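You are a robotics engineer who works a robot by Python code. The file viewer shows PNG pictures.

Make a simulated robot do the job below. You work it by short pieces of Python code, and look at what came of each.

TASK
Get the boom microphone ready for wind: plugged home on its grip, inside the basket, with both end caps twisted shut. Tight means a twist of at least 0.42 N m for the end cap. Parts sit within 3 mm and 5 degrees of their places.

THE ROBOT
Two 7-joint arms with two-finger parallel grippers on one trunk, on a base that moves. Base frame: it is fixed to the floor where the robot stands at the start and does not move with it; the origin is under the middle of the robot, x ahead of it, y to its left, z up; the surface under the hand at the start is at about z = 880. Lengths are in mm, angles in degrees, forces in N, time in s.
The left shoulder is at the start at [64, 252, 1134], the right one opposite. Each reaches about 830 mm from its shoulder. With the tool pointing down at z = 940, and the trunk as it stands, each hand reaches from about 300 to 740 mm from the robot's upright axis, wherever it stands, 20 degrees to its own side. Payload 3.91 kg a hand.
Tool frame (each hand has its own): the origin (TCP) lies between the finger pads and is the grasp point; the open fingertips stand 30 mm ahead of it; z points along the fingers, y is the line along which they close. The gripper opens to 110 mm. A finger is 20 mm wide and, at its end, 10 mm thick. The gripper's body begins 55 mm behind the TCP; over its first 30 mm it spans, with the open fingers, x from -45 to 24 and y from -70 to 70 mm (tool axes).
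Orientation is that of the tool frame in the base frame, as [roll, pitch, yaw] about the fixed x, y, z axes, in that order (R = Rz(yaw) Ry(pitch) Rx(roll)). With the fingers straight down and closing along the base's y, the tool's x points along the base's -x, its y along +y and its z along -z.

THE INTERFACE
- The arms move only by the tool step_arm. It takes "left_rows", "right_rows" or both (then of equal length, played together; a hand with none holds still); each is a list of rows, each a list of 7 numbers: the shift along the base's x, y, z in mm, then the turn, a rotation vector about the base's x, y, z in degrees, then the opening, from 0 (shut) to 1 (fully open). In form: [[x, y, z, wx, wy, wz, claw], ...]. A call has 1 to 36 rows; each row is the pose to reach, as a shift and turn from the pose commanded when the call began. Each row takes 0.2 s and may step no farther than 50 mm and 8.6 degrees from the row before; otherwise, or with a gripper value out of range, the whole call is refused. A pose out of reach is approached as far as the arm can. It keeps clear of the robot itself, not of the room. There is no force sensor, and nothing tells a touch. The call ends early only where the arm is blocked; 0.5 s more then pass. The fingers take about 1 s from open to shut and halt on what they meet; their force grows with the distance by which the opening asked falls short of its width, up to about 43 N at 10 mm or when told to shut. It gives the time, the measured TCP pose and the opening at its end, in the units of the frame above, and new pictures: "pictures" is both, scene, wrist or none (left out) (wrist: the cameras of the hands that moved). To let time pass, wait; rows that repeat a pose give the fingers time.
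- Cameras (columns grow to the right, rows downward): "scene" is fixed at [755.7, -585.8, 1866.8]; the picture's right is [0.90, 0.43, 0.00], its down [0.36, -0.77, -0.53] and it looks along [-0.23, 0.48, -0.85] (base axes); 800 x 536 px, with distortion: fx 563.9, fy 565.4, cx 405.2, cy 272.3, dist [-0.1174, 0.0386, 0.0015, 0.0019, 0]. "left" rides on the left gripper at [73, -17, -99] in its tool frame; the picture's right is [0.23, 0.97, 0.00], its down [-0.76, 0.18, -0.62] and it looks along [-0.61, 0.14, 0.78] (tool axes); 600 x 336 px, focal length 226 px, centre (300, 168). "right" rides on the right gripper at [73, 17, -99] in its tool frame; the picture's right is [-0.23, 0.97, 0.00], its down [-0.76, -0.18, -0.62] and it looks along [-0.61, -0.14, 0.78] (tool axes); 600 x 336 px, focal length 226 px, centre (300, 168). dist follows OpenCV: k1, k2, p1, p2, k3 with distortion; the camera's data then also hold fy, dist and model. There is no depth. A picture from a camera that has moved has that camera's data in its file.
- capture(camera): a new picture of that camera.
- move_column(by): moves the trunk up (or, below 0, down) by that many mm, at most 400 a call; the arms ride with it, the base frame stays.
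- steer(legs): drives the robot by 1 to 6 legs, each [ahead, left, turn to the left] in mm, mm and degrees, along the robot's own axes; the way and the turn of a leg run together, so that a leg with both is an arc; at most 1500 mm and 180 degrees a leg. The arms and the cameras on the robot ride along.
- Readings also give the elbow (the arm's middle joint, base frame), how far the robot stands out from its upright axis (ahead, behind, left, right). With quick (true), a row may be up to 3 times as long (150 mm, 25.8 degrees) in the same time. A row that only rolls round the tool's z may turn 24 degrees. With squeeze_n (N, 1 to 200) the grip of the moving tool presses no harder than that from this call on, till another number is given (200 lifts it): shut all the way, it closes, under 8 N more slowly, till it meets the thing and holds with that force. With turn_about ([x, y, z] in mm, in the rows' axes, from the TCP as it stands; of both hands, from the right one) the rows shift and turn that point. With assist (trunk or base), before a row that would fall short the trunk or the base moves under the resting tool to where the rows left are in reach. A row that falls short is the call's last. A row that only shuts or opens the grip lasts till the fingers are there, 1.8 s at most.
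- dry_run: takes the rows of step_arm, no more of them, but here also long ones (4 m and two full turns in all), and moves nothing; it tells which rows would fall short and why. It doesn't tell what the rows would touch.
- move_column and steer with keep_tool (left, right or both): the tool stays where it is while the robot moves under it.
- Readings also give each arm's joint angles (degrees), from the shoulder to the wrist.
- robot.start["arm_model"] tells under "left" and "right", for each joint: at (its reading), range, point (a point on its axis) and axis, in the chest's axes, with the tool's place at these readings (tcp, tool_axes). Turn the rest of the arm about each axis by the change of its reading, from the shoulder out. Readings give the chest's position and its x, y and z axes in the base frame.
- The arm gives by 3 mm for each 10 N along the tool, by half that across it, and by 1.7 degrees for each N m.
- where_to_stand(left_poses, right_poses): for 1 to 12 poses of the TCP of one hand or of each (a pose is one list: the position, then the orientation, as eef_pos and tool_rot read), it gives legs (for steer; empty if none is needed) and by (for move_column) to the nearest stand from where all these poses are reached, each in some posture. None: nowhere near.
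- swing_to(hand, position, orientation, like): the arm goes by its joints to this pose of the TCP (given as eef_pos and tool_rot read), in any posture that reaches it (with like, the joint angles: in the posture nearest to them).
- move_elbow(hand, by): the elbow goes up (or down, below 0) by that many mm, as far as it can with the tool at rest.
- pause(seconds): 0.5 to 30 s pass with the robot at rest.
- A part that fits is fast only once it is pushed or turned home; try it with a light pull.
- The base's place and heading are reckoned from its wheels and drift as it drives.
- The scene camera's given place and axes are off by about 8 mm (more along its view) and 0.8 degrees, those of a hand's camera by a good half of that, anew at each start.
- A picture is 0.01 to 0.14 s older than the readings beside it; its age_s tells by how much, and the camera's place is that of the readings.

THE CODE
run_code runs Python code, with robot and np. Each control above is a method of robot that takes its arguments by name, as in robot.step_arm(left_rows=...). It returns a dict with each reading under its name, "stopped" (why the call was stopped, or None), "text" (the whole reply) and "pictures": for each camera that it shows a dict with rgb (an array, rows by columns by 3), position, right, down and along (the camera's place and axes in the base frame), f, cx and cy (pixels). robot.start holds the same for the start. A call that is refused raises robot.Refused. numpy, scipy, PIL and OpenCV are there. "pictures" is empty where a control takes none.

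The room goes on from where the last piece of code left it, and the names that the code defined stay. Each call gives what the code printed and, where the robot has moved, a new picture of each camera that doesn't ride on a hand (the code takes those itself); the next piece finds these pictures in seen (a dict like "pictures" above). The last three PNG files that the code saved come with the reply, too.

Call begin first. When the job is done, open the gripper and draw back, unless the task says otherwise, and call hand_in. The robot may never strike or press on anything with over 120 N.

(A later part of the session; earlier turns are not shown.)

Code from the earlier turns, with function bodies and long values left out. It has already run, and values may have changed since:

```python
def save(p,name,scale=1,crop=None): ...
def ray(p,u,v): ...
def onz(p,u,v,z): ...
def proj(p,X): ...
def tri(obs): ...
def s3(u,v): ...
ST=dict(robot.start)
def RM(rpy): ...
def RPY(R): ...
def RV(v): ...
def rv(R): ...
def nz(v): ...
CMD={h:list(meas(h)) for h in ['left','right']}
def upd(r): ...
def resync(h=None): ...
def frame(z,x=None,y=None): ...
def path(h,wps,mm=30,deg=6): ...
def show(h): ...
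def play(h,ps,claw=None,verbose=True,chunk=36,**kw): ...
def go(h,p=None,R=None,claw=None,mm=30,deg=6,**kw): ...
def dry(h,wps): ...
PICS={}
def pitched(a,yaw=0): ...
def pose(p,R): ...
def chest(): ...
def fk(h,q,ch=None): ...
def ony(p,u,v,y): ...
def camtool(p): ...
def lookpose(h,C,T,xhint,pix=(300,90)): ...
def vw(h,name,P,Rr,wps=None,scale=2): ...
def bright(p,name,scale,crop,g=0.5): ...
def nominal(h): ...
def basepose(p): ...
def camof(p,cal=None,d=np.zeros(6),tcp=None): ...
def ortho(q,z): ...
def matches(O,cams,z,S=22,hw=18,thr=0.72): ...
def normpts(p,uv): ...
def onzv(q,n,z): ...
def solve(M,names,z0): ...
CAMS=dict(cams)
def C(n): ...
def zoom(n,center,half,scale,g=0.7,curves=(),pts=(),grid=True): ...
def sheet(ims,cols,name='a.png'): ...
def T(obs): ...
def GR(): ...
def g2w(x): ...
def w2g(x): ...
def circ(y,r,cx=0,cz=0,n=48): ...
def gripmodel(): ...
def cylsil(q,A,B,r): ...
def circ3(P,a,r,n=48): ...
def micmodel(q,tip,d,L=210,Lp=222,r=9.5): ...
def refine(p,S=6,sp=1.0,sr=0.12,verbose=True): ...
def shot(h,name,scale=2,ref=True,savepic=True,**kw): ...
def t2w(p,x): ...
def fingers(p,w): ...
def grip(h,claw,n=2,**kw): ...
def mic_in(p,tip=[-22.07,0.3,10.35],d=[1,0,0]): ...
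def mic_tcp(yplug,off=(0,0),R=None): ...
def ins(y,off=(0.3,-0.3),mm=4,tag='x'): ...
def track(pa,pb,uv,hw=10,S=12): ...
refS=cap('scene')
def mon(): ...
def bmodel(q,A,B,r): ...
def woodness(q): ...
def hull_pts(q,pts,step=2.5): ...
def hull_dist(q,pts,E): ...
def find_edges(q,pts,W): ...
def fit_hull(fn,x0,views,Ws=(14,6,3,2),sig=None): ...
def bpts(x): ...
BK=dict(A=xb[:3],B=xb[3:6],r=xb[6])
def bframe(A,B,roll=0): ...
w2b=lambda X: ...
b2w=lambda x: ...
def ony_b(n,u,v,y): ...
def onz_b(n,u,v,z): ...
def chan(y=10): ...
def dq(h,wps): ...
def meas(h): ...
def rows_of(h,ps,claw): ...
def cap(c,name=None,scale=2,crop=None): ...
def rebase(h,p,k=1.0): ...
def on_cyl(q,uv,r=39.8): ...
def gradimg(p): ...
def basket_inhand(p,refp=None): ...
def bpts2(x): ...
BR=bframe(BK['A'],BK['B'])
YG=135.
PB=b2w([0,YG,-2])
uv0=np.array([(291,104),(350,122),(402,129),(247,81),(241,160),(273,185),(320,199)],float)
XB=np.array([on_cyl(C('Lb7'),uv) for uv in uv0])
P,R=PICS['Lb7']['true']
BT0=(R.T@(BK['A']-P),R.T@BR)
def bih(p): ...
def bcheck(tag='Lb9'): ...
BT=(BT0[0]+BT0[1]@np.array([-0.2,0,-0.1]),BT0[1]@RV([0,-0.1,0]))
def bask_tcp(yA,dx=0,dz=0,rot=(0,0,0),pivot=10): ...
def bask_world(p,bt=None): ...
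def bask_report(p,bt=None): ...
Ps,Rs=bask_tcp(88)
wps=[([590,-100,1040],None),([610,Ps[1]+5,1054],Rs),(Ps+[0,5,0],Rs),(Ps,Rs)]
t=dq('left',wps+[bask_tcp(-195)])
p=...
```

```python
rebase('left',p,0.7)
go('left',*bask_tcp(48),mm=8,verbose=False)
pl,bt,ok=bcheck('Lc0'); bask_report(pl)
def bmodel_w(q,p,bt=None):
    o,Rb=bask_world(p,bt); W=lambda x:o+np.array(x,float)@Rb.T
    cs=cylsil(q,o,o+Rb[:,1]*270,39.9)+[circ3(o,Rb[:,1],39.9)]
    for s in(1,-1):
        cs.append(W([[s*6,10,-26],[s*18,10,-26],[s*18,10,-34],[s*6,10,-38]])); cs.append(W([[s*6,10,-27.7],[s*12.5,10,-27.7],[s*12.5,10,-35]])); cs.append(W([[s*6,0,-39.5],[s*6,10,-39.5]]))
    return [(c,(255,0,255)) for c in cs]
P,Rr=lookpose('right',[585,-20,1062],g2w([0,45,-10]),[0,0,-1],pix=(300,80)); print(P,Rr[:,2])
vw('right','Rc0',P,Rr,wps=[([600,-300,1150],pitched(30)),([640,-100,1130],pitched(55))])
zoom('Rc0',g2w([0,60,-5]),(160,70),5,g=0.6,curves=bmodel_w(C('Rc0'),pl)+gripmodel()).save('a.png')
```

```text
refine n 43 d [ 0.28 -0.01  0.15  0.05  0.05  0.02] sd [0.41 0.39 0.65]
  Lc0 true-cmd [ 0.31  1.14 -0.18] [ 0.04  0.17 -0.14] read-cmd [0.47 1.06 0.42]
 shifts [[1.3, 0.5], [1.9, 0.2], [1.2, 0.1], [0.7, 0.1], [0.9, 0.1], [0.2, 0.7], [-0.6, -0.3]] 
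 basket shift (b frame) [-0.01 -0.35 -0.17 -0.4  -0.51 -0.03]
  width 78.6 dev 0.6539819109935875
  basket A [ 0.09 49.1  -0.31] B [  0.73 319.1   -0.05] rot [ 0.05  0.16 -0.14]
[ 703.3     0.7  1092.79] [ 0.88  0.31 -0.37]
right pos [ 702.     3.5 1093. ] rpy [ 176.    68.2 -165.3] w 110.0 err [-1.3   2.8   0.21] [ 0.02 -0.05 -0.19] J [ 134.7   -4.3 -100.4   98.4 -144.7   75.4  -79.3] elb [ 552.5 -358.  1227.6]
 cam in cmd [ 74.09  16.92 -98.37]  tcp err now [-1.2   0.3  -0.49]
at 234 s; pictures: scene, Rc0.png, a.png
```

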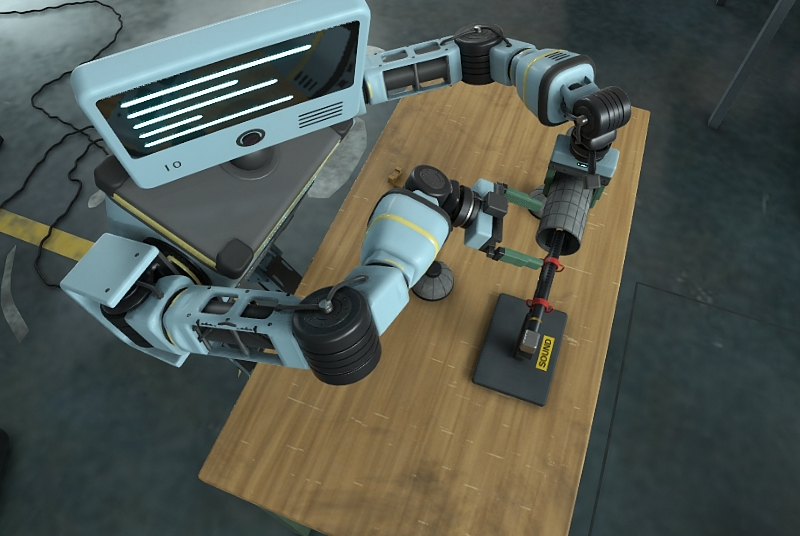

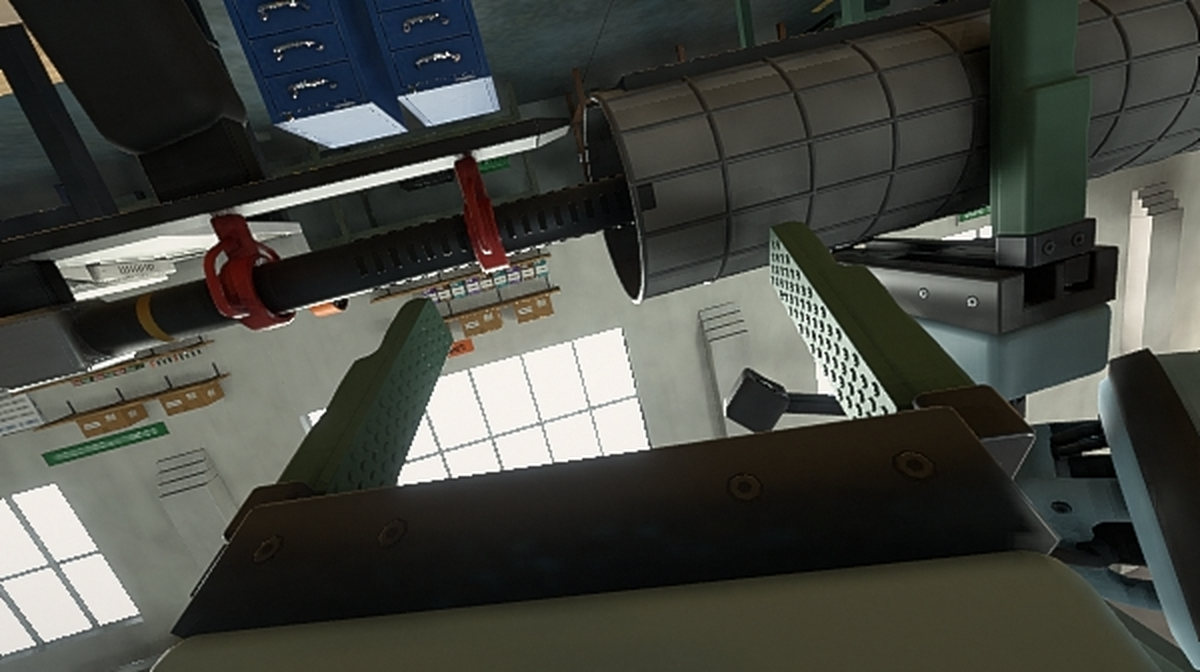

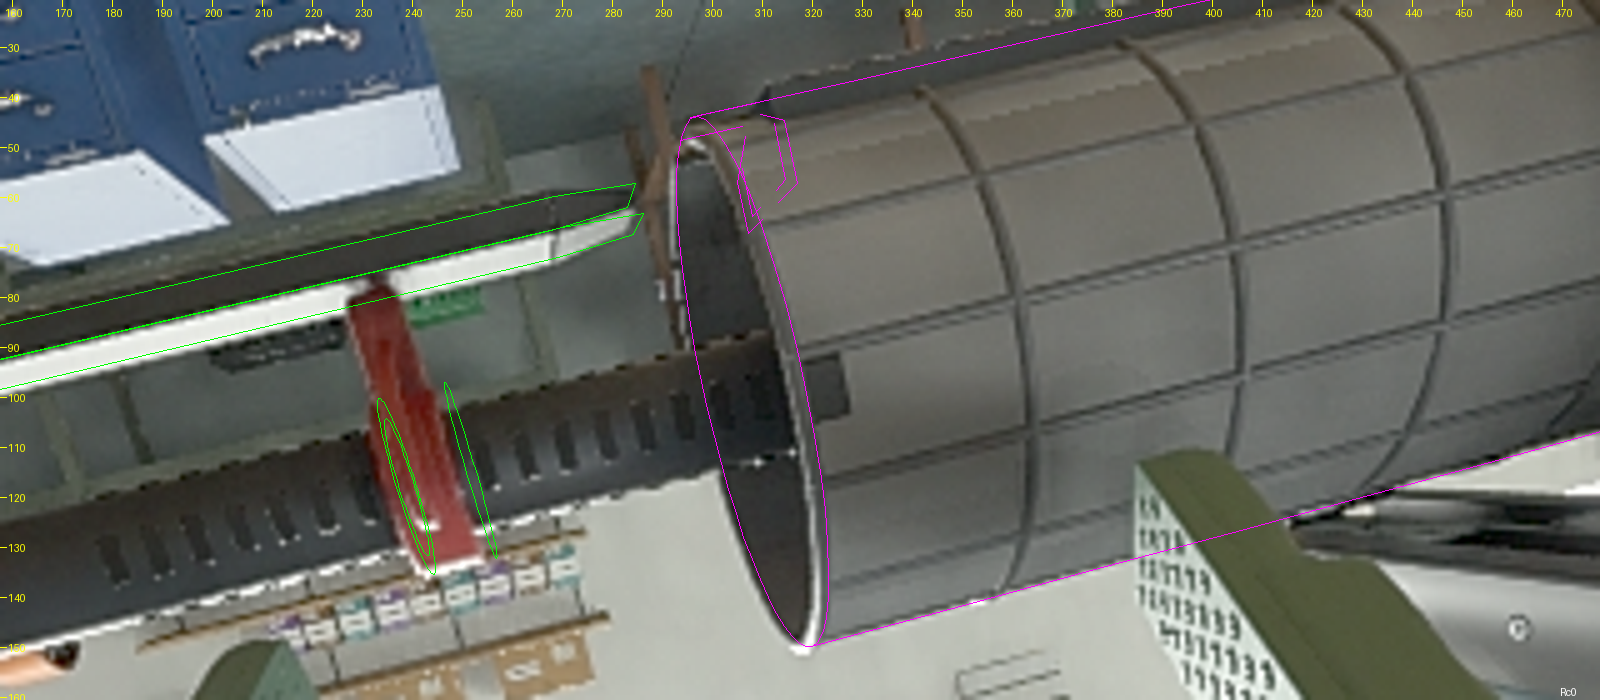

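```python
go('right',CMD['right'][0]+[-50,-30,15],verbose=False)
P,Rr=lookpose('right',g2w([-125,-165,15]),g2w([0,50,-20]),[0,0,-1],pix=(300,50)); print(w2g(P),Rr[:,2])
def fingertips(P,R,w=110): return [P+R@np.array([x,s*(w/2+t),30]) for x in(-10,10) for s in(1,-1) for t in (0,10)]
print(np.array([w2g(x) for x in fingertips(P,Rr)]))
vw('right','Rc1',P,Rr,wps=[([650,-100,1130],None),(P+[-20,-10,30],Rr)])
sheet([zoom('Rc1',g2w([0,50,-10]),(60,55),8,g=0.5,curves=c) for c in ([],bmodel_w(C('Rc1'),pl)+gripmodel())],2)
```

```text
[-54.66 -69.99  52.38] [ 0.37  0.87 -0.32]
[[ -88.53  -16.35   52.99]
 [ -97.37  -11.68   53.13]
 [   8.74  -67.71   51.47]
 [  17.58  -72.38   51.33]
 [ -91.75  -21.9    34.05]
 [-100.6   -17.23   34.19]
 [   5.51  -73.26   32.53]
 [  14.35  -77.93   32.39]]
right pos [ 714.5  -92.3 1108.8] rpy [ 177.9   71.4 -115. ] w 110.0 err [-1.63  0.05  0.42] [ 0.06 -0.16 -0.01] J [ 140.6   25.9 -112.9  104.8 -130.5    4.7 -119.4] elb [ 523.8 -532.8 1248.6]
 cam in cmd [ 71.87  16.65 -98.69]  tcp err now [-1.53 -0.05  0.42]
at 238 s; pictures: scene, Rc1.png, a.png
```

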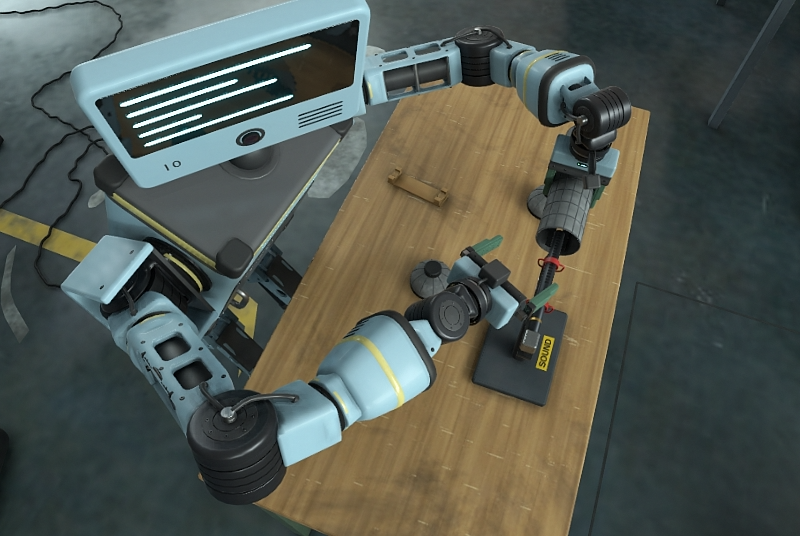

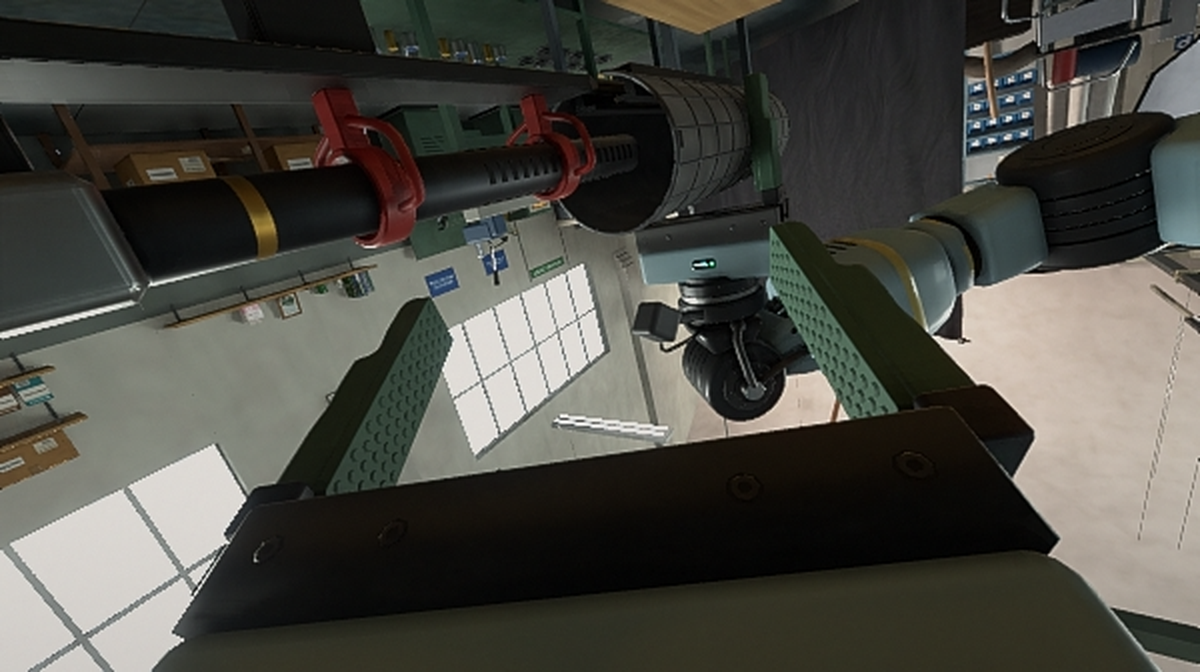

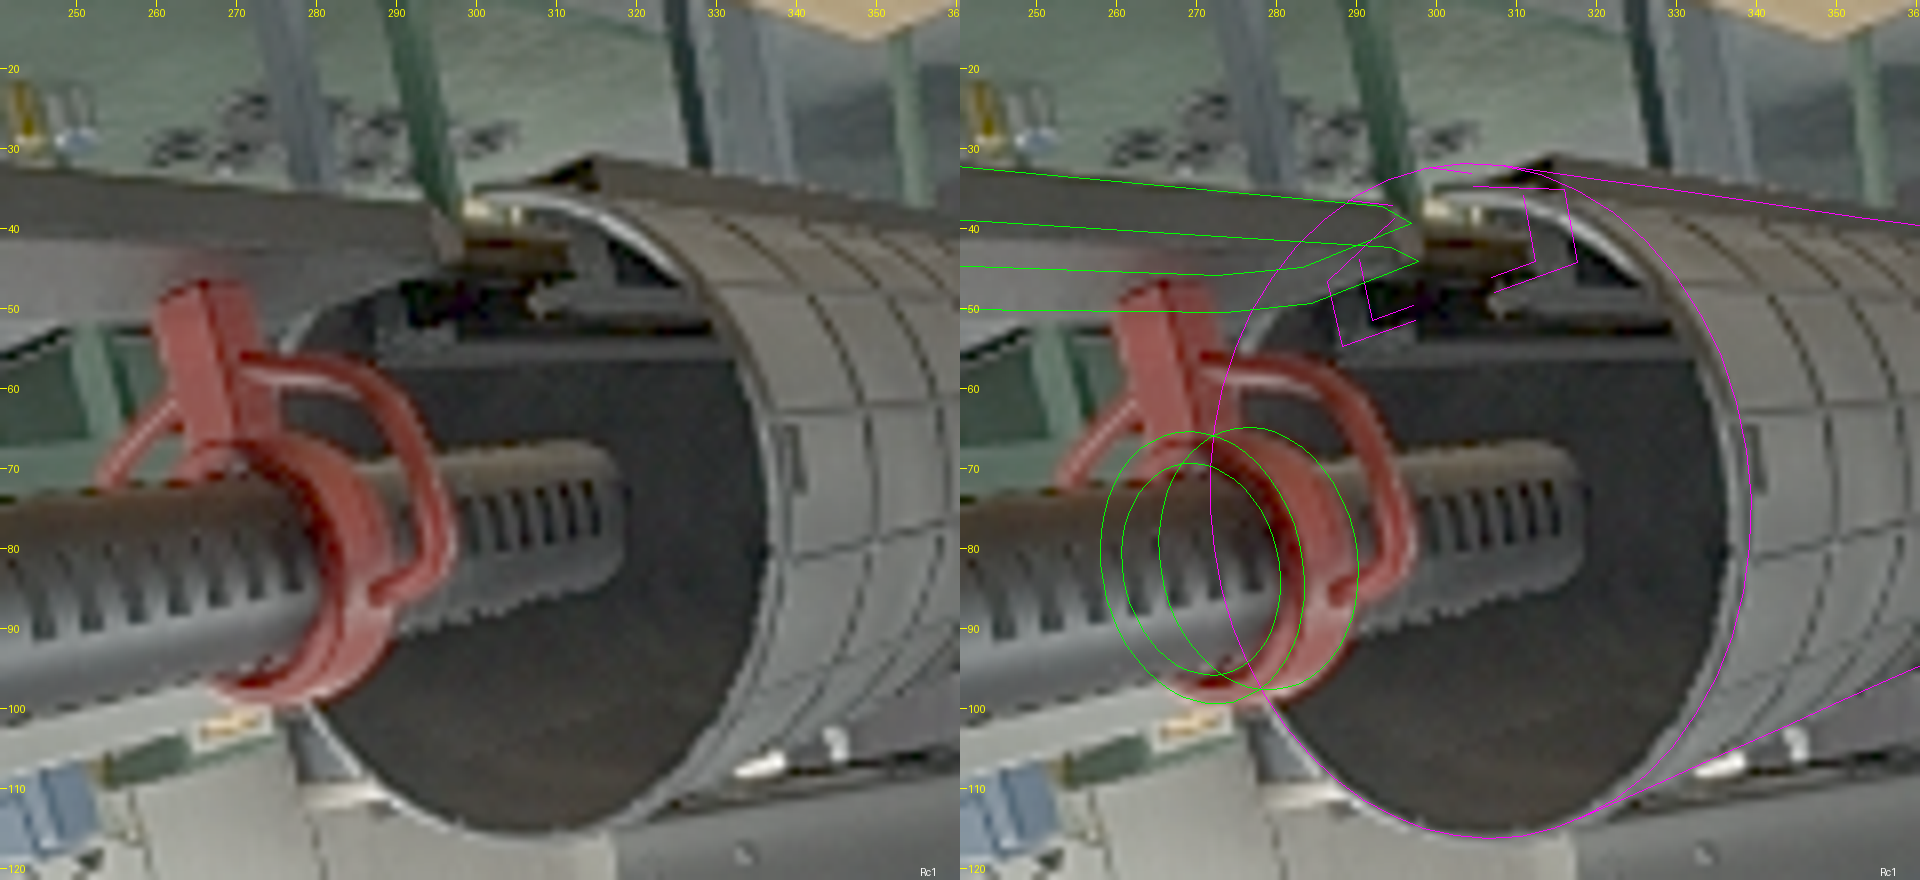

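```python
P,Rr=lookpose('right',[530,-160,1075],g2w([0,-70,-10]),[0,0,-1],pix=(300,80)); print(np.array([w2g(x) for x in fingertips(P,Rr)])[[0,2,4,6]])
vw('right','Rc2',P,Rr,wps=[(CMD['right'][0]+[-50,-30,30],None)])
def slide(y,dx=-0.1,dz=0.0,mm=3):
    ok=go('left',*bask_tcp(y,dx,dz),mm=mm,verbose=False)
    pl,bt,ok2=bcheck('Lc1'); a=bask_report(pl); print('cmd',y,'lag',a[1]-y)
    return pl,(ok and ok2 and a[1]-y<3.0)
for y in [34,26,20,12]:
    pl,ok=slide(y)
    if not ok: break
shot('right','Rc3',savepic=False,ref=False)
zoom('Rc3',g2w([0,0,-5]),(120,60),6,g=0.6,curves=bmodel_w(C('Rc3'),pl)+gripmodel()).save('a.png')
```

```text
[[-110.21  -45.66   45.31]
 [ -80.75 -151.6    42.28]
 [-117.99  -47.3    26.96]
 [ -88.53 -153.24   23.93]]
right pos [ 648.1 -135.7 1103.3] rpy [ 176.    66.6 -163.3] w 110.0 err [-0.25 -0.35  0.78] [ 0.01 -0.02  0.  ] J [ 133.7   20.2  -97.1  129.3 -145.8   81.5  -80.1] elb [ 539.2 -499.6 1231. ]
 cam in cmd [ 71.64  15.99 -99.58]  tcp err now [-0.35 -0.15  0.78]
 refine n 44 d [ 1.18 -0.31  0.02 -0.   -0.04  0.06] sd [0.41 0.41 0.6 ]
  Lc1 true-cmd [-1.46  0.55 -0.27] [ 0.    0.14 -0.14] read-cmd [-2.81 -0.48  1.42]
 shifts [[1.3, 0.5], [2.0, 0.2], [1.3, 0.3], [0.7, 0.1], [0.9, 0.1], [0.2, 0.6], [-0.9, -0.3]] 
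 basket shift (b frame) [-0.03 -0.32 -0.08 -0.36 -0.44 -0.05]
  width 78.6 dev 0.5666176031069258
  basket A [-1.82 34.67 -0.3 ] B [ -1.17 304.67  -0.24] rot [ 0.01  0.14 -0.14]
cmd 34 lag 0.6693235886578748
 refine n 32 d [ 0.51  0.47 -0.57  0.04 -0.04  0.05] sd [0.43 0.43 0.62]
  Lc1 true-cmd [-0.33  0.15  0.51] [ 0.19  0.17 -0.07] read-cmd [-0.68 -1.01  1.72]
 shifts [[1.3, 0.4], [2.0, 0.2], [1.3, 0.3], [0.7, -0.0], [0.8, 0.1], [0.2, 0.7], [-0.0, -0.1]] 
 basket shift (b frame) [ 0.02 -0.29 -0.02 -0.29 -0.44 -0.12]
  width 78.6 dev 0.5393194080590706
  basket A [-0.57 26.17  0.03] B [ -0.23 296.17   1.  ] rot [ 0.21  0.16 -0.07]
cmd 26 lag 0.17308567267709307
 refine n 39 d [ 0.31  0.6  -0.34  0.06 -0.04 -0.08] sd [0.36 0.4  0.55]
  Lc1 true-cmd [0.   0.43 0.36] [-0.09 -0.07 -0.11] read-cmd [ 0.31 -0.83  0.32]
 shifts [[1.3, 0.2], [2.0, -0.0], [1.3, 0.2], [0.8, -0.1], [0.9, -0.0], [0.2, 0.6], [-0.5, -0.0]] 
 basket shift (b frame) [-0.04 -0.24  0.02 -0.19 -0.33 -0.11]
  width 78.6 dev 0.395177955956714
  basket A [-0.32 20.43  0.58] B [  0.2  290.43   0.14] rot [-0.09 -0.06 -0.11]
cmd 20 lag 0.4294828650353466
 refine n 38 d [ 1.75 -0.29  0.62  0.01  0.03  0.05] sd [0.4  0.41 0.57]
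  Lc1 true-cmd [-0.41 -0.21  0.24] [-0.06 -0.03  0.  ] read-cmd [-1.86 -0.86  0.42]
 shifts [[1.3, 0.1], [2.1, -0.4], [1.0, -0.2], [0.9, -0.3], [0.9, -0.2], [0.2, 0.4], [-0.0, -0.2]] 
 basket shift (b frame) [ 0.01 -0.16 -0.02 -0.04 -0.34 -0.15]
  width 78.6 dev 0.37809104574918073
  basket A [-0.52 11.83  0.39] B [ -0.54 281.83   0.09] rot [-0.06 -0.02  0.  ]
cmd 12 lag -0.17188619464194943
  Rc3 true-cmd [ 0.18 -0.52  1.05] [0.03 0.   0.23] read-cmd [-0.15 -0.25  0.78]
at 248 s; pictures: scene, Rc2.png, a.png
```

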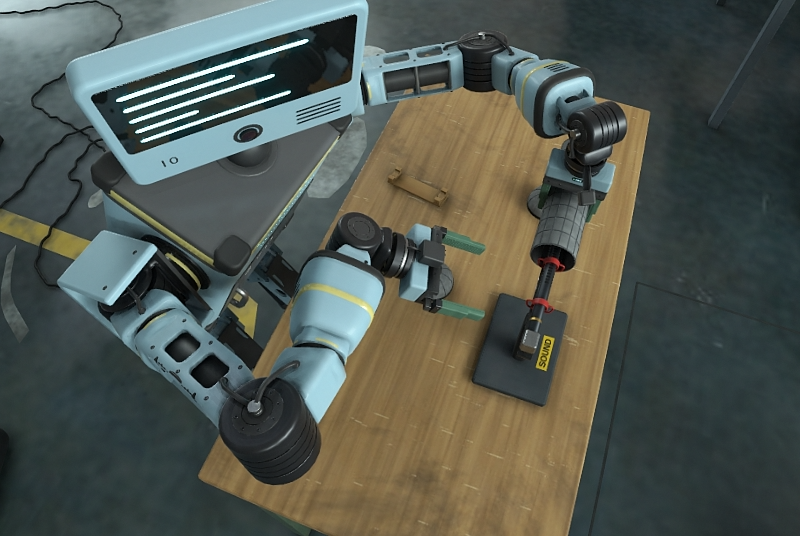

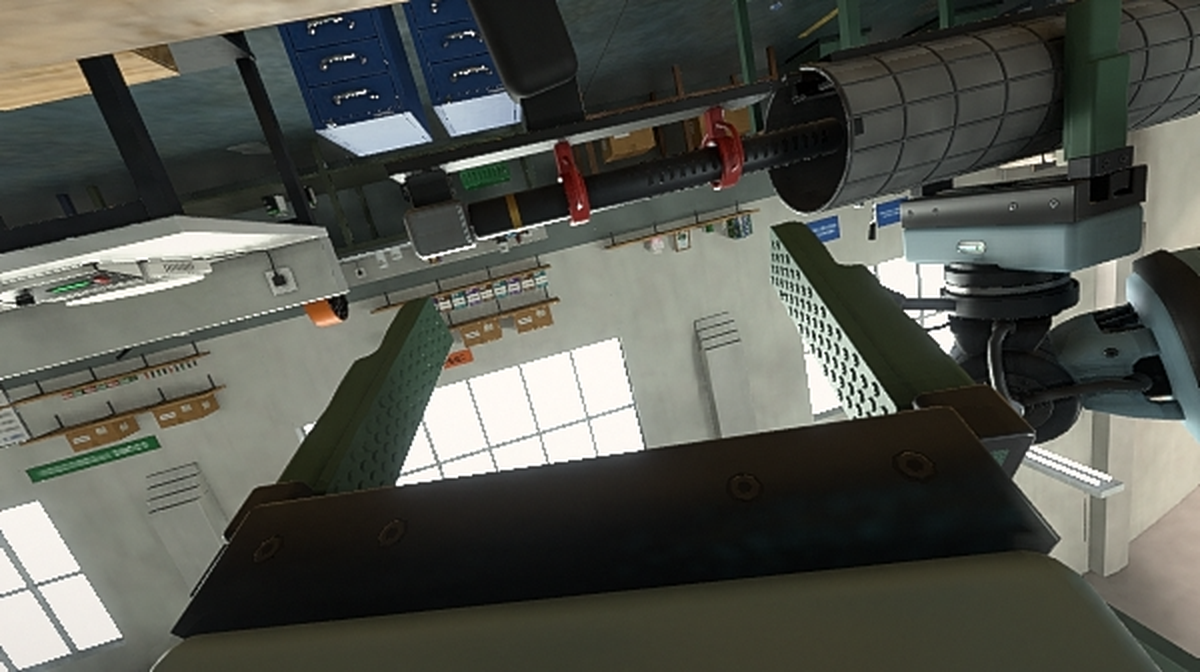

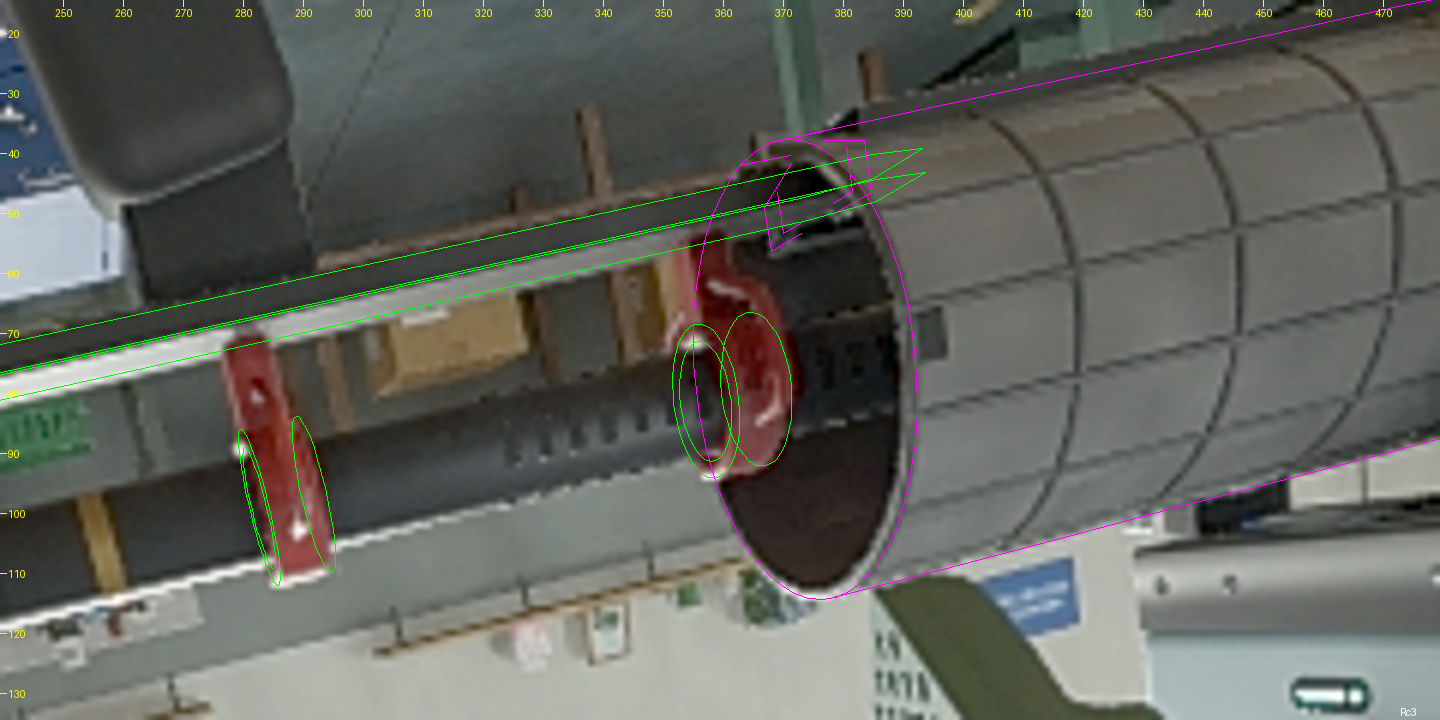

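```python
import io,contextlib
def slide(y,dx=0.1,dz=0.1,mm=3):
    ok=go('left',*bask_tcp(y,dx,dz),mm=mm,verbose=False)
    with contextlib.redirect_stdout(io.StringIO()): pl,bt,ok2=bcheck('Lc1')
    a=bask_report(pl); sh=BT0[1].T@(bt[0]+bt[1]@[0,YG,0]-BT0[0])-[0,YG,0]
    print('cmd',y,'lag',round(a[1]-y,2),'inhand',sh,rv(BT0[1].T@bt[1]),'w',ST['left_gripper_width'])
    return pl,(ok and ok2 and a[1]-y<3.0 and abs(sh[1])<2)
for y in [0,-12,-40,-68,-82,-110,-145,-160,-178]:
    pl,ok=slide(y,mm=4)
    if not ok: break
shot('right','Rc4',savepic=False,ref=False)
zoom('Rc4',g2w([0,-120,-15]),(120,70),6,g=0.6,curves=bmodel_w(C('Rc4'),pl)+gripmodel()).save('a.png')
```

```text
basket A [ 0.14 -1.23  0.31] B [  0.81 268.77  -1.04] rot [-0.29 -0.01 -0.14]
cmd 0 lag -1.23 inhand [ 0.23 -0.2  -0.04] [-0.06 -0.56 -0.26] w 78.6
  basket A [  0.38 -12.4    0.73] B [  0.95 257.6   -0.03] rot [-0.16 -0.05 -0.12]
cmd -12 lag -0.4 inhand [ 0.18 -0.26 -0.03] [-0.1  -0.51 -0.23] w 78.6
  basket A [  0.2  -39.84   0.25] B [  0.86 230.16   0.18] rot [-0.01 -0.03 -0.14]
cmd -40 lag 0.16 inhand [ 0.12 -0.26 -0.04] [-0.08 -0.42 -0.2 ] w 78.6
  basket A [  0.42 -68.66   0.25] B [  0.67 201.33  -1.52] rot [-0.38 -0.07 -0.05]
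cmd -68 lag -0.66 inhand [-0.07 -0.35  0.05] [-0.09 -0.33 -0.04] w 78.6
  basket A [  0.48 -83.07   0.07] B [  0.67 186.93  -1.04] rot [-0.23 -0.05 -0.04]
cmd -82 lag -1.07 inhand [ 0.11 -0.23 -0.07] [-0.04 -0.46 -0.17] w 78.6
  basket A [   0.62 -110.93    0.72] B [  0.75 159.07  -0.4 ] rot [-0.24 -0.03 -0.03]
cmd -110 lag -0.93 inhand [ 0.11 -0.2  -0.01] [ 0.02 -0.43 -0.18] w 78.6
  basket A [   0.56 -144.69    0.63] B [  0.54 125.31  -0.3 ] rot [-0.2  -0.05  0.01]
cmd -145 lag 0.31 inhand [ 0.16 -0.23 -0.03] [-0.04 -0.47 -0.23] w 78.6
  basket A [   0.38 -160.57    0.73] B [  0.4  109.43  -0.31] rot [-0.22 -0.07 -0.  ]
cmd -160 lag -0.57 inhand [-0.01 -0.33  0.03] [-0.06 -0.35 -0.09] w 78.6
  basket A [   0.92 -179.02    0.62] B [ 0.48 90.98 -0.27] rot [-0.19 -0.05  0.09]
cmd -178 lag -1.02 inhand [-0.11 -0.48 -0.1 ] [-0.22 -0.4   0.07] w 78.6
  Rc4 true-cmd [ 0.08 -0.52  1.1 ] [ 0.01 -0.    0.13] read-cmd [-0.25 -0.25  0.78]
at 266 s; pictures: scene, a.png
```

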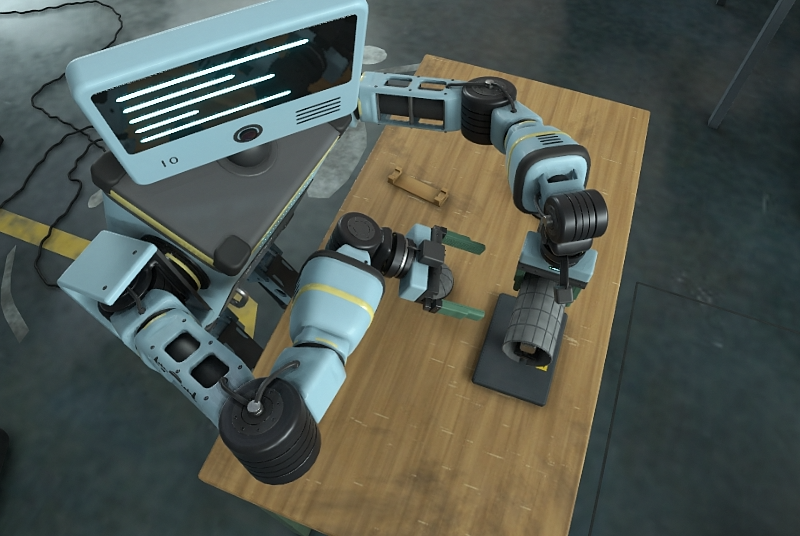

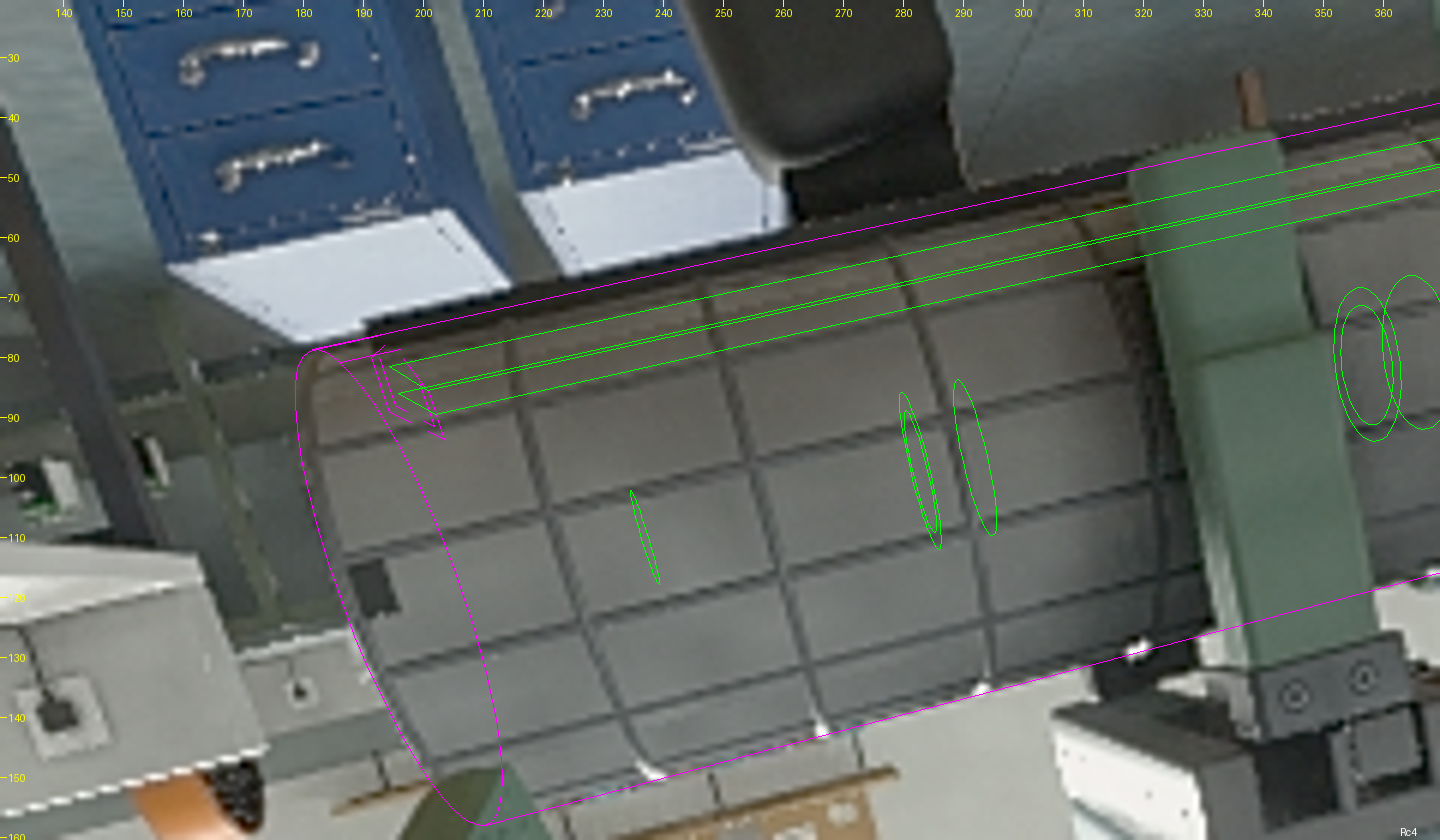

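```python
for y in [-182,-185,-187,-189,-191,-193,-195,-197,-199]:
    pl,ok=slide(y,dx=0.2,dz=0.3,mm=2)
    if not ok: break
shot('right','Rc5',savepic=False,ref=False)
zoom('Rc5',g2w([0,-120,-15]),(120,70),6,g=0.6,curves=bmodel_w(C('Rc5'),pl)).save('a.png')
```

```text
basket A [   0.2  -183.09    0.65] B [ 0.18 86.91 -0.42] rot [-0.23 -0.04  0.  ]
cmd -182 lag -1.09 inhand [-0.06 -0.38 -0.13] [-0.16 -0.39 -0.01] w 78.6
  basket A [   0.61 -186.13    0.6 ] B [ 0.37 83.87 -0.31] rot [-0.19 -0.05  0.05]
cmd -185 lag -1.13 inhand [-0.05 -0.35 -0.08] [-0.11 -0.38 -0.02] w 78.6
  basket A [   0.73 -186.12    0.34] B [ 0.38 83.88 -0.31] rot [-0.14 -0.01  0.07]
cmd -187 lag 0.88 inhand [-0.02 -0.31 -0.01] [-0.06 -0.34 -0.07] w 78.6
  basket A [   0.9  -186.32    0.45] B [ 0.59 83.68 -0.12] rot [-0.12  0.15  0.07]
cmd -189 lag 2.68 inhand [-0.07 -0.36 -0.04] [-0.13 -0.33 -0.04] w 78.6
  basket A [   0.86 -186.45    0.13] B [ 0.47 83.55 -0.13] rot [-0.05 -0.06  0.08]
cmd -191 lag 4.55 inhand [-0.04 -0.38 -0.12] [-0.18 -0.4  -0.03] w 78.6
  Rc5 true-cmd [-1.    0.96  0.65] [-0.05 -0.07  0.19] read-cmd [-1.25  0.75  0.28]
at 272 s; pictures: scene, a.png
```

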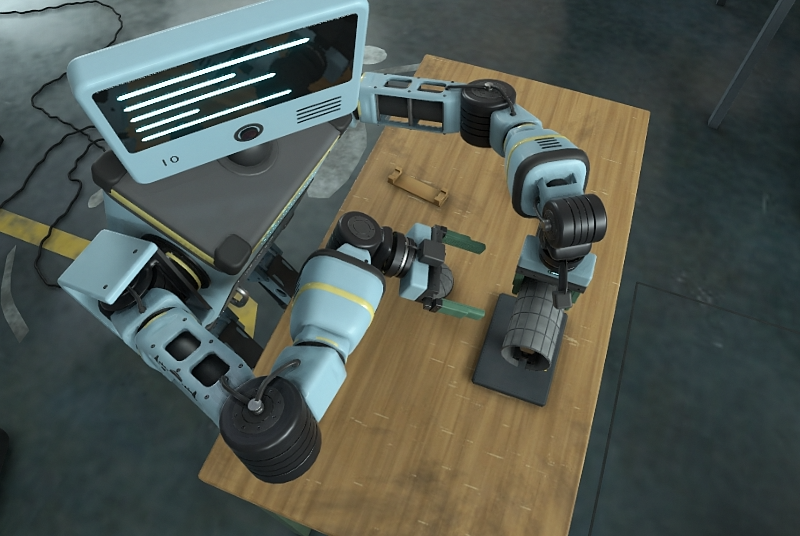

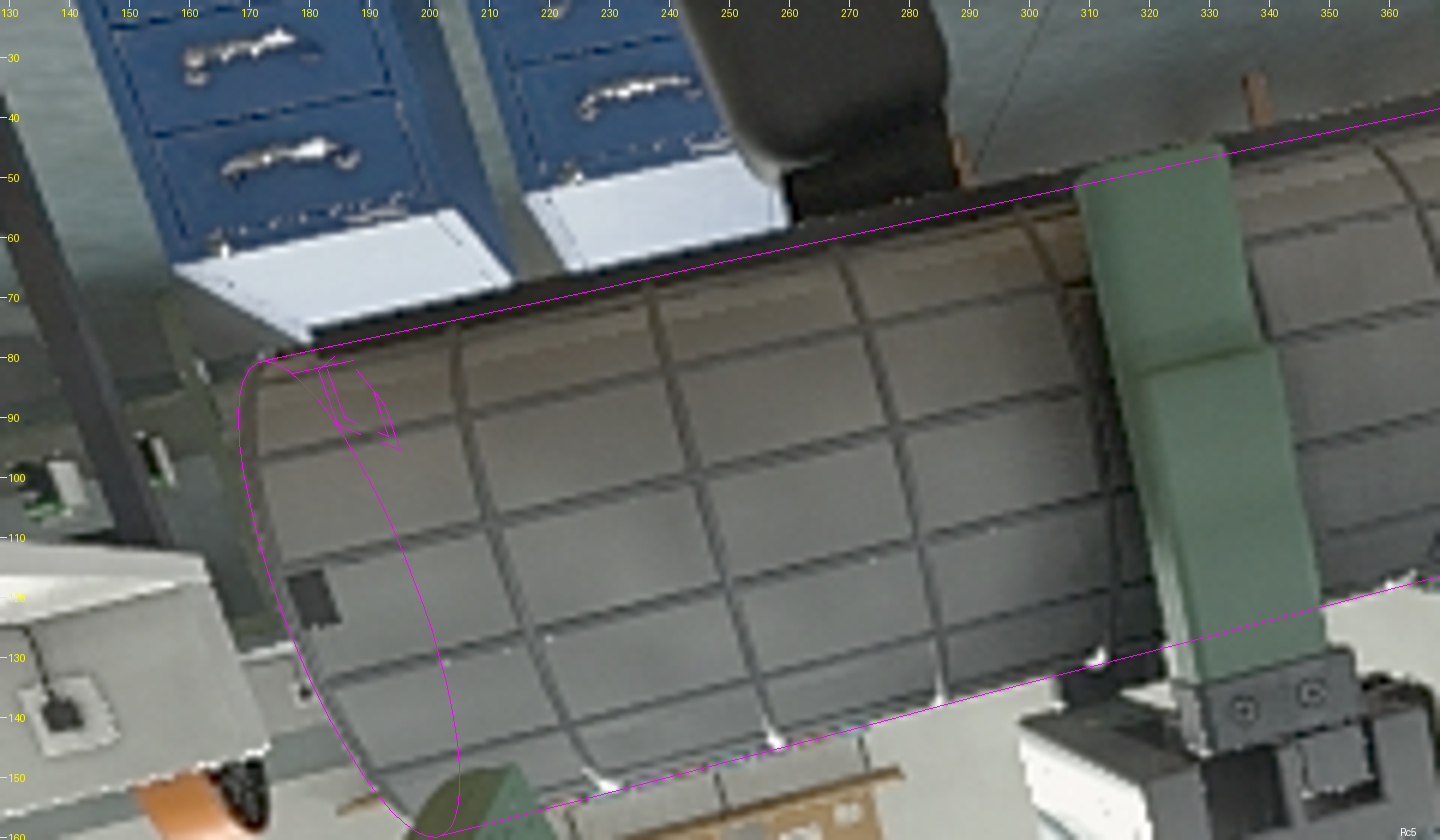

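```python
pl,ok=slide(-186,dx=0.2,dz=0.3,mm=2)
A0=np.array([539.82,-450.25,919.6]); B0=np.array([573.85,-182.54,919.5]); BR0=bframe(A0,B0)
def onzb0(n,u,v,z):
    o,d=ray(C(n),u,v); o=(o-A0)@BR0; d=d@BR0; return o+d*(z-o[2])/d[2]
def onx_g(n,u,v,x):
    o,d=ray(C(n),u,v); o=w2g(o); d=d@GR(); return o+d*(x-o[0])/d[0]
for n,u,v in [('Ra',281,47.5),('Ra',276.5,22),('Rm6',289.5,74),('Rc3',291.5,56.5),('Rm4',197.5,63)]: print(n,onx_g(n,u,v,-5),onx_g(n,u,v,5))
b0=lambda x:A0+np.array(x,float)@BR0.T
def stopm(y): return [b0([[-6,y,-40],[6,y,-40],[6,y,-34],[-6,y,-34],[-6,y,-40]])]
def neck(y): return [g2w([[-5,y,-33],[-5,y,-55],[5,y,-55],[5,y,-33]])]
sheet([zoom(n,b0([0,114,-37]),(15,12),24,g=0.4,curves=stopm(113)) for n in ['Rf','Rg']]+[zoom(n,g2w([0,-74,-45]),(30,24),12,g=0.4,curves=neck(-73)) for n in ['Ra','Rm4']],2)
```

```text
basket A [   0.71 -186.74    0.67] B [ 0.39 83.26 -0.  ] rot [-0.14 -0.09  0.07]
cmd -186 lag -0.74 inhand [-0.07 -0.35 -0.04] [-0.12 -0.34 -0.02] w 78.6
Ra [ -5.   -70.43 -35.98] [  5.   -70.81 -39.44]
Ra [ -5.   -69.4  -53.14] [  5.   -69.73 -57.58]
Rm6 [ -5.   -71.41 -37.59] [  5.   -71.77 -40.93]
Rc3 [ -5.   -71.5  -37.81] [  5.   -69.44 -40.01]
Rm4 [ -5.   -68.39 -35.84] [  5.   -71.87 -38.51]
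at 274 s; pictures: scene, a.png
```

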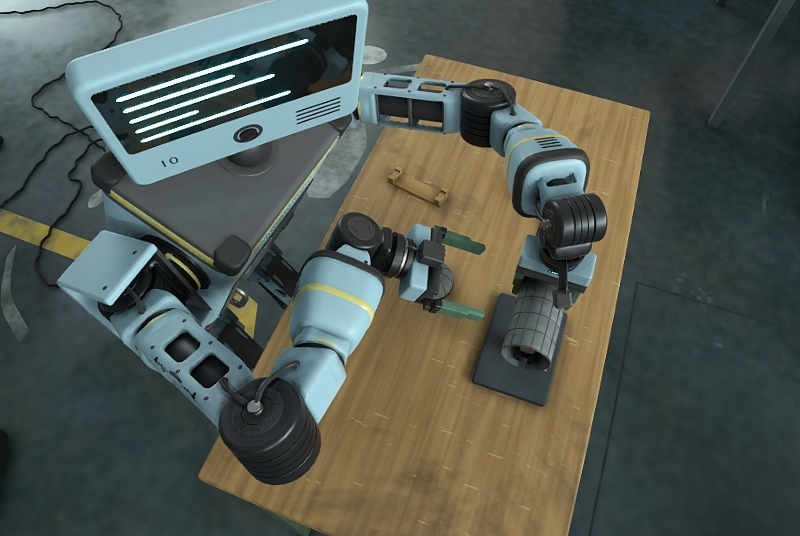

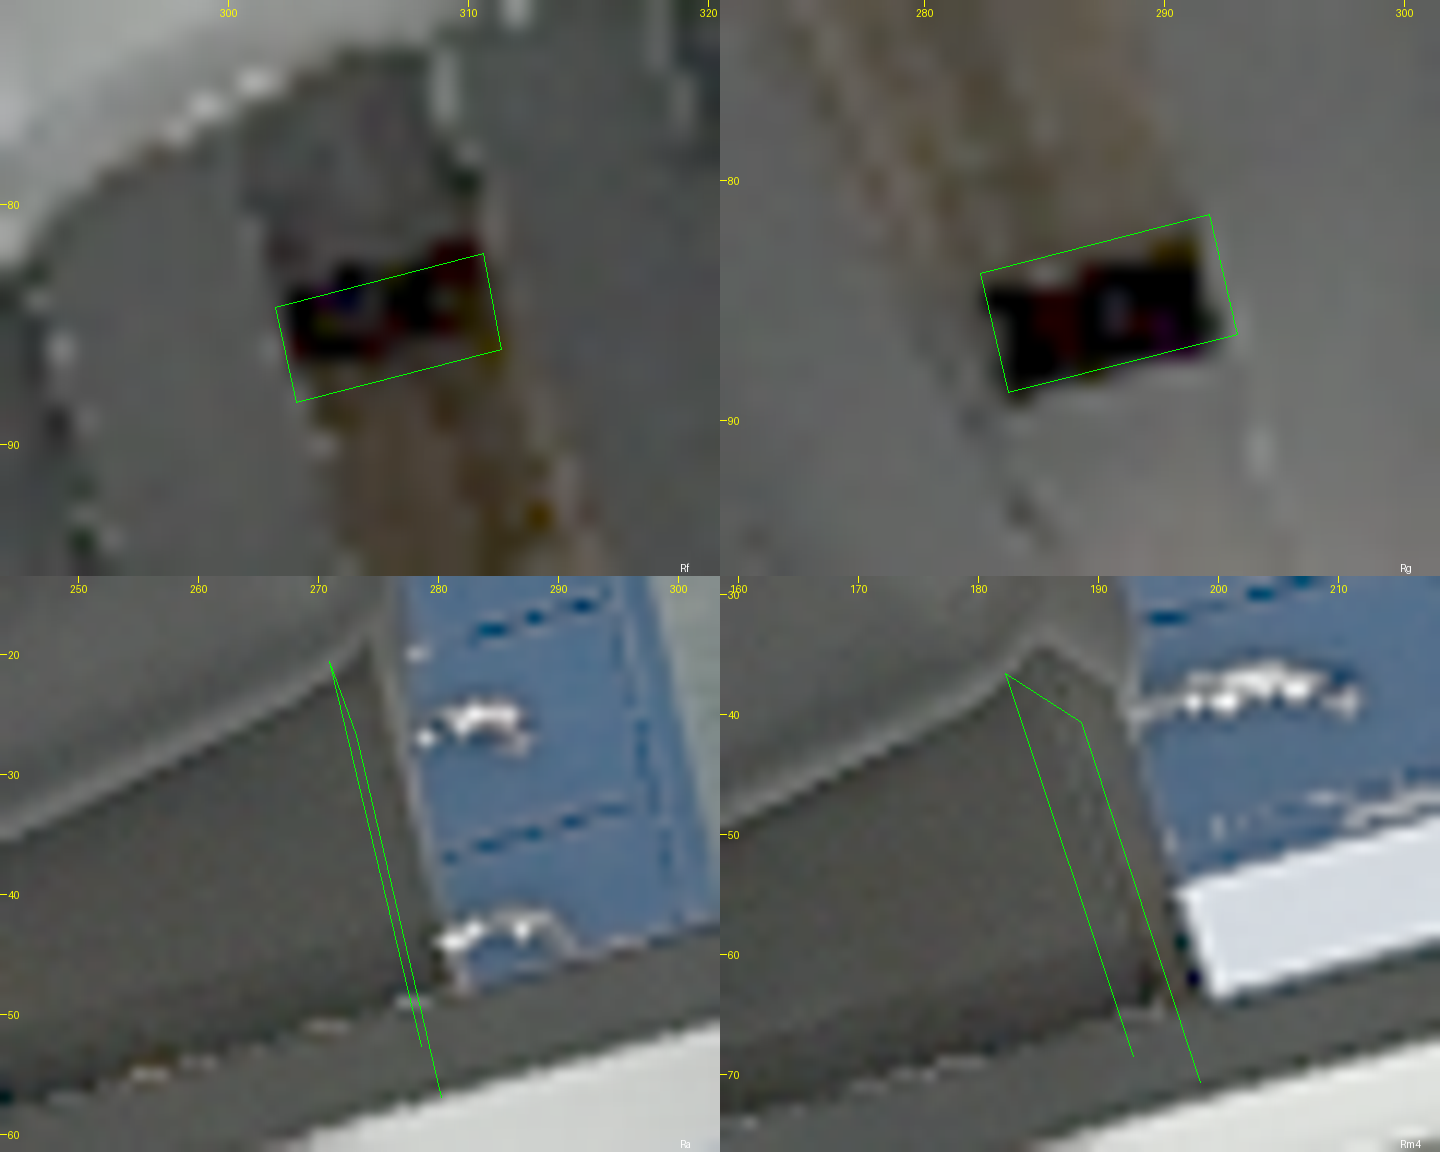

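```python
for y in [-184.5,-183.5]:
    pl,ok=slide(y,dx=0.2,dz=0.3,mm=2)
```

```text
basket A [   0.93 -185.36    0.05] B [ 0.56 84.64 -0.38] rot [-0.09  0.05  0.08]
cmd -184.5 lag -0.86 inhand [ 0.08 -0.26 -0.14] [-0.11 -0.44 -0.14] w 78.6
  basket A [   1.05 -184.35    0.48] B [ 0.6  85.65 -0.24] rot [-0.15  0.05  0.1 ]
cmd -183.5 lag -0.85 inhand [ 0.03 -0.3   0.02] [-0.05 -0.4  -0.11] w 78.6
at 276 s; pictures: scene
```

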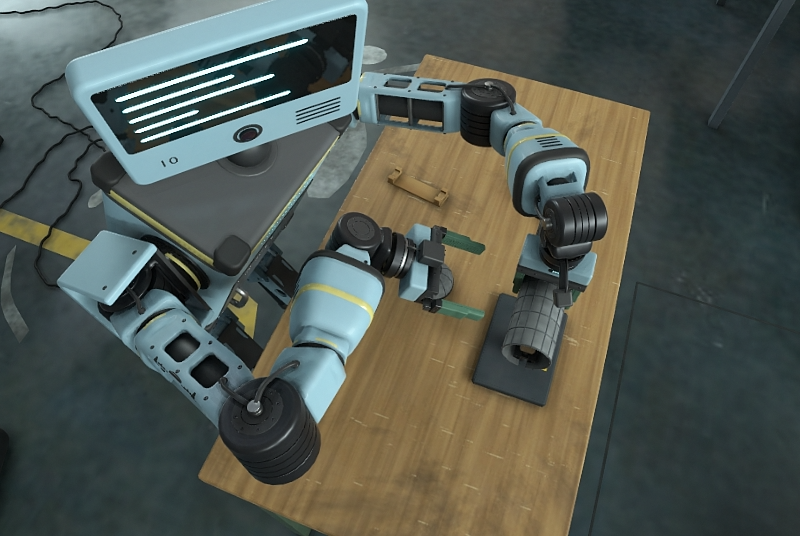

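```python
for y in [-188,-191,-193,-186,-184]:
    pl,ok=slide(y,dx=0.2,dz=0.3,mm=2)
```

```text
basket A [   1.3  -186.35    0.2 ] B [ 0.93 83.65 -0.36] rot [-0.12  0.08  0.08]
cmd -188 lag 1.65 inhand [-0.05 -0.36 -0.04] [-0.15 -0.35 -0.04] w 78.6
  basket A [   1.45 -186.34    0.13] B [ 0.98 83.66 -0.43] rot [-0.12  0.19  0.1 ]
cmd -191 lag 4.66 inhand [ 0.14 -0.23 -0.05] [-0.04 -0.51 -0.18] w 78.6
  basket A [   1.57 -188.18   -0.26] B [ 1.58 81.82  0.21] rot [ 0.1   0.08 -0.  ]
cmd -193 lag 4.82 inhand [ 0.05 -0.11 -0.01] [ 0.03 -0.33 -0.2 ] w 78.6
  basket A [   1.8  -187.38    0.5 ] B [ 1.59 82.62 -0.15] rot [-0.14  0.13  0.04]
cmd -186 lag -1.38 inhand [ 0.03 -0.15 -0.06] [-0.02 -0.37 -0.15] w 78.6
  basket A [   1.61 -184.66    0.32] B [ 1.27 85.34 -0.08] rot [-0.09  0.07  0.07]
cmd -184 lag -0.66 inhand [ 0.02 -0.1   0.02] [ 0.06 -0.3  -0.17] w 78.6
at 282 s; pictures: scene
```

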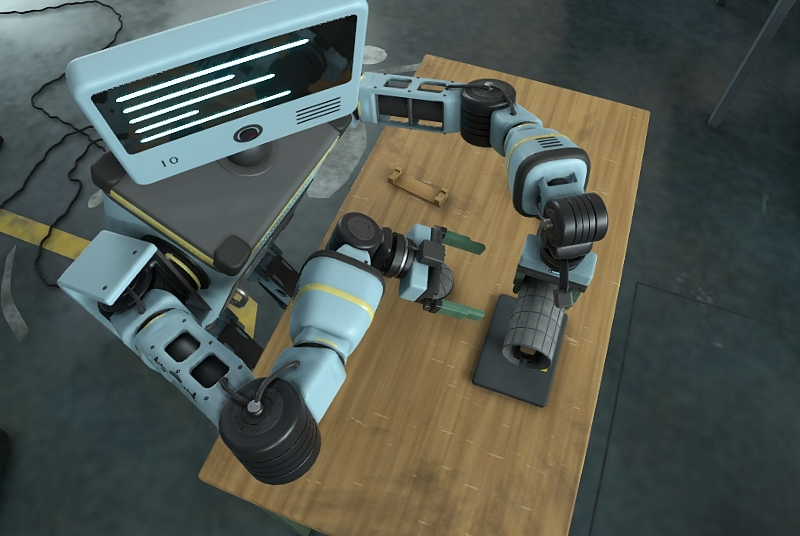

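```python
s=cap('scene'); PICS['S3']=s
for uv in [(474,381),(545,403),(501,295),(430,400),(600,200)]: print(uv,track(refS,s,uv,7,6))
pr=cap('right')
for uv in [(260,45),(250,20),(230,52)]: print(uv,track(PICS['Rc4'],pr,uv,9,8))
def sceneC(n): q=CAMS['S1'].copy(); q['rgb']=PICS[n]['rgb']; q.pop('wood',None); CAMS[n]=q; return q
sceneC('S3')
sheet([zoom(n,[515,365],(55,50),7) for n in ['S1','S3']],2)
```

```text
(474, 381) [0.08 1.02 0.99]
(545, 403) [0.13 1.03 0.99]
(501, 295) [0.22 0.85 0.97]
(430, 400) [0.1  0.08 0.91]
(600, 200) [99.   99.    0.51]
(260, 45) [-1.7   0.61  0.98]
(250, 20) [-1.75  0.55  0.97]
(230, 52) [0.22 0.02 0.99]
at 282 s; pictures: a.png
```

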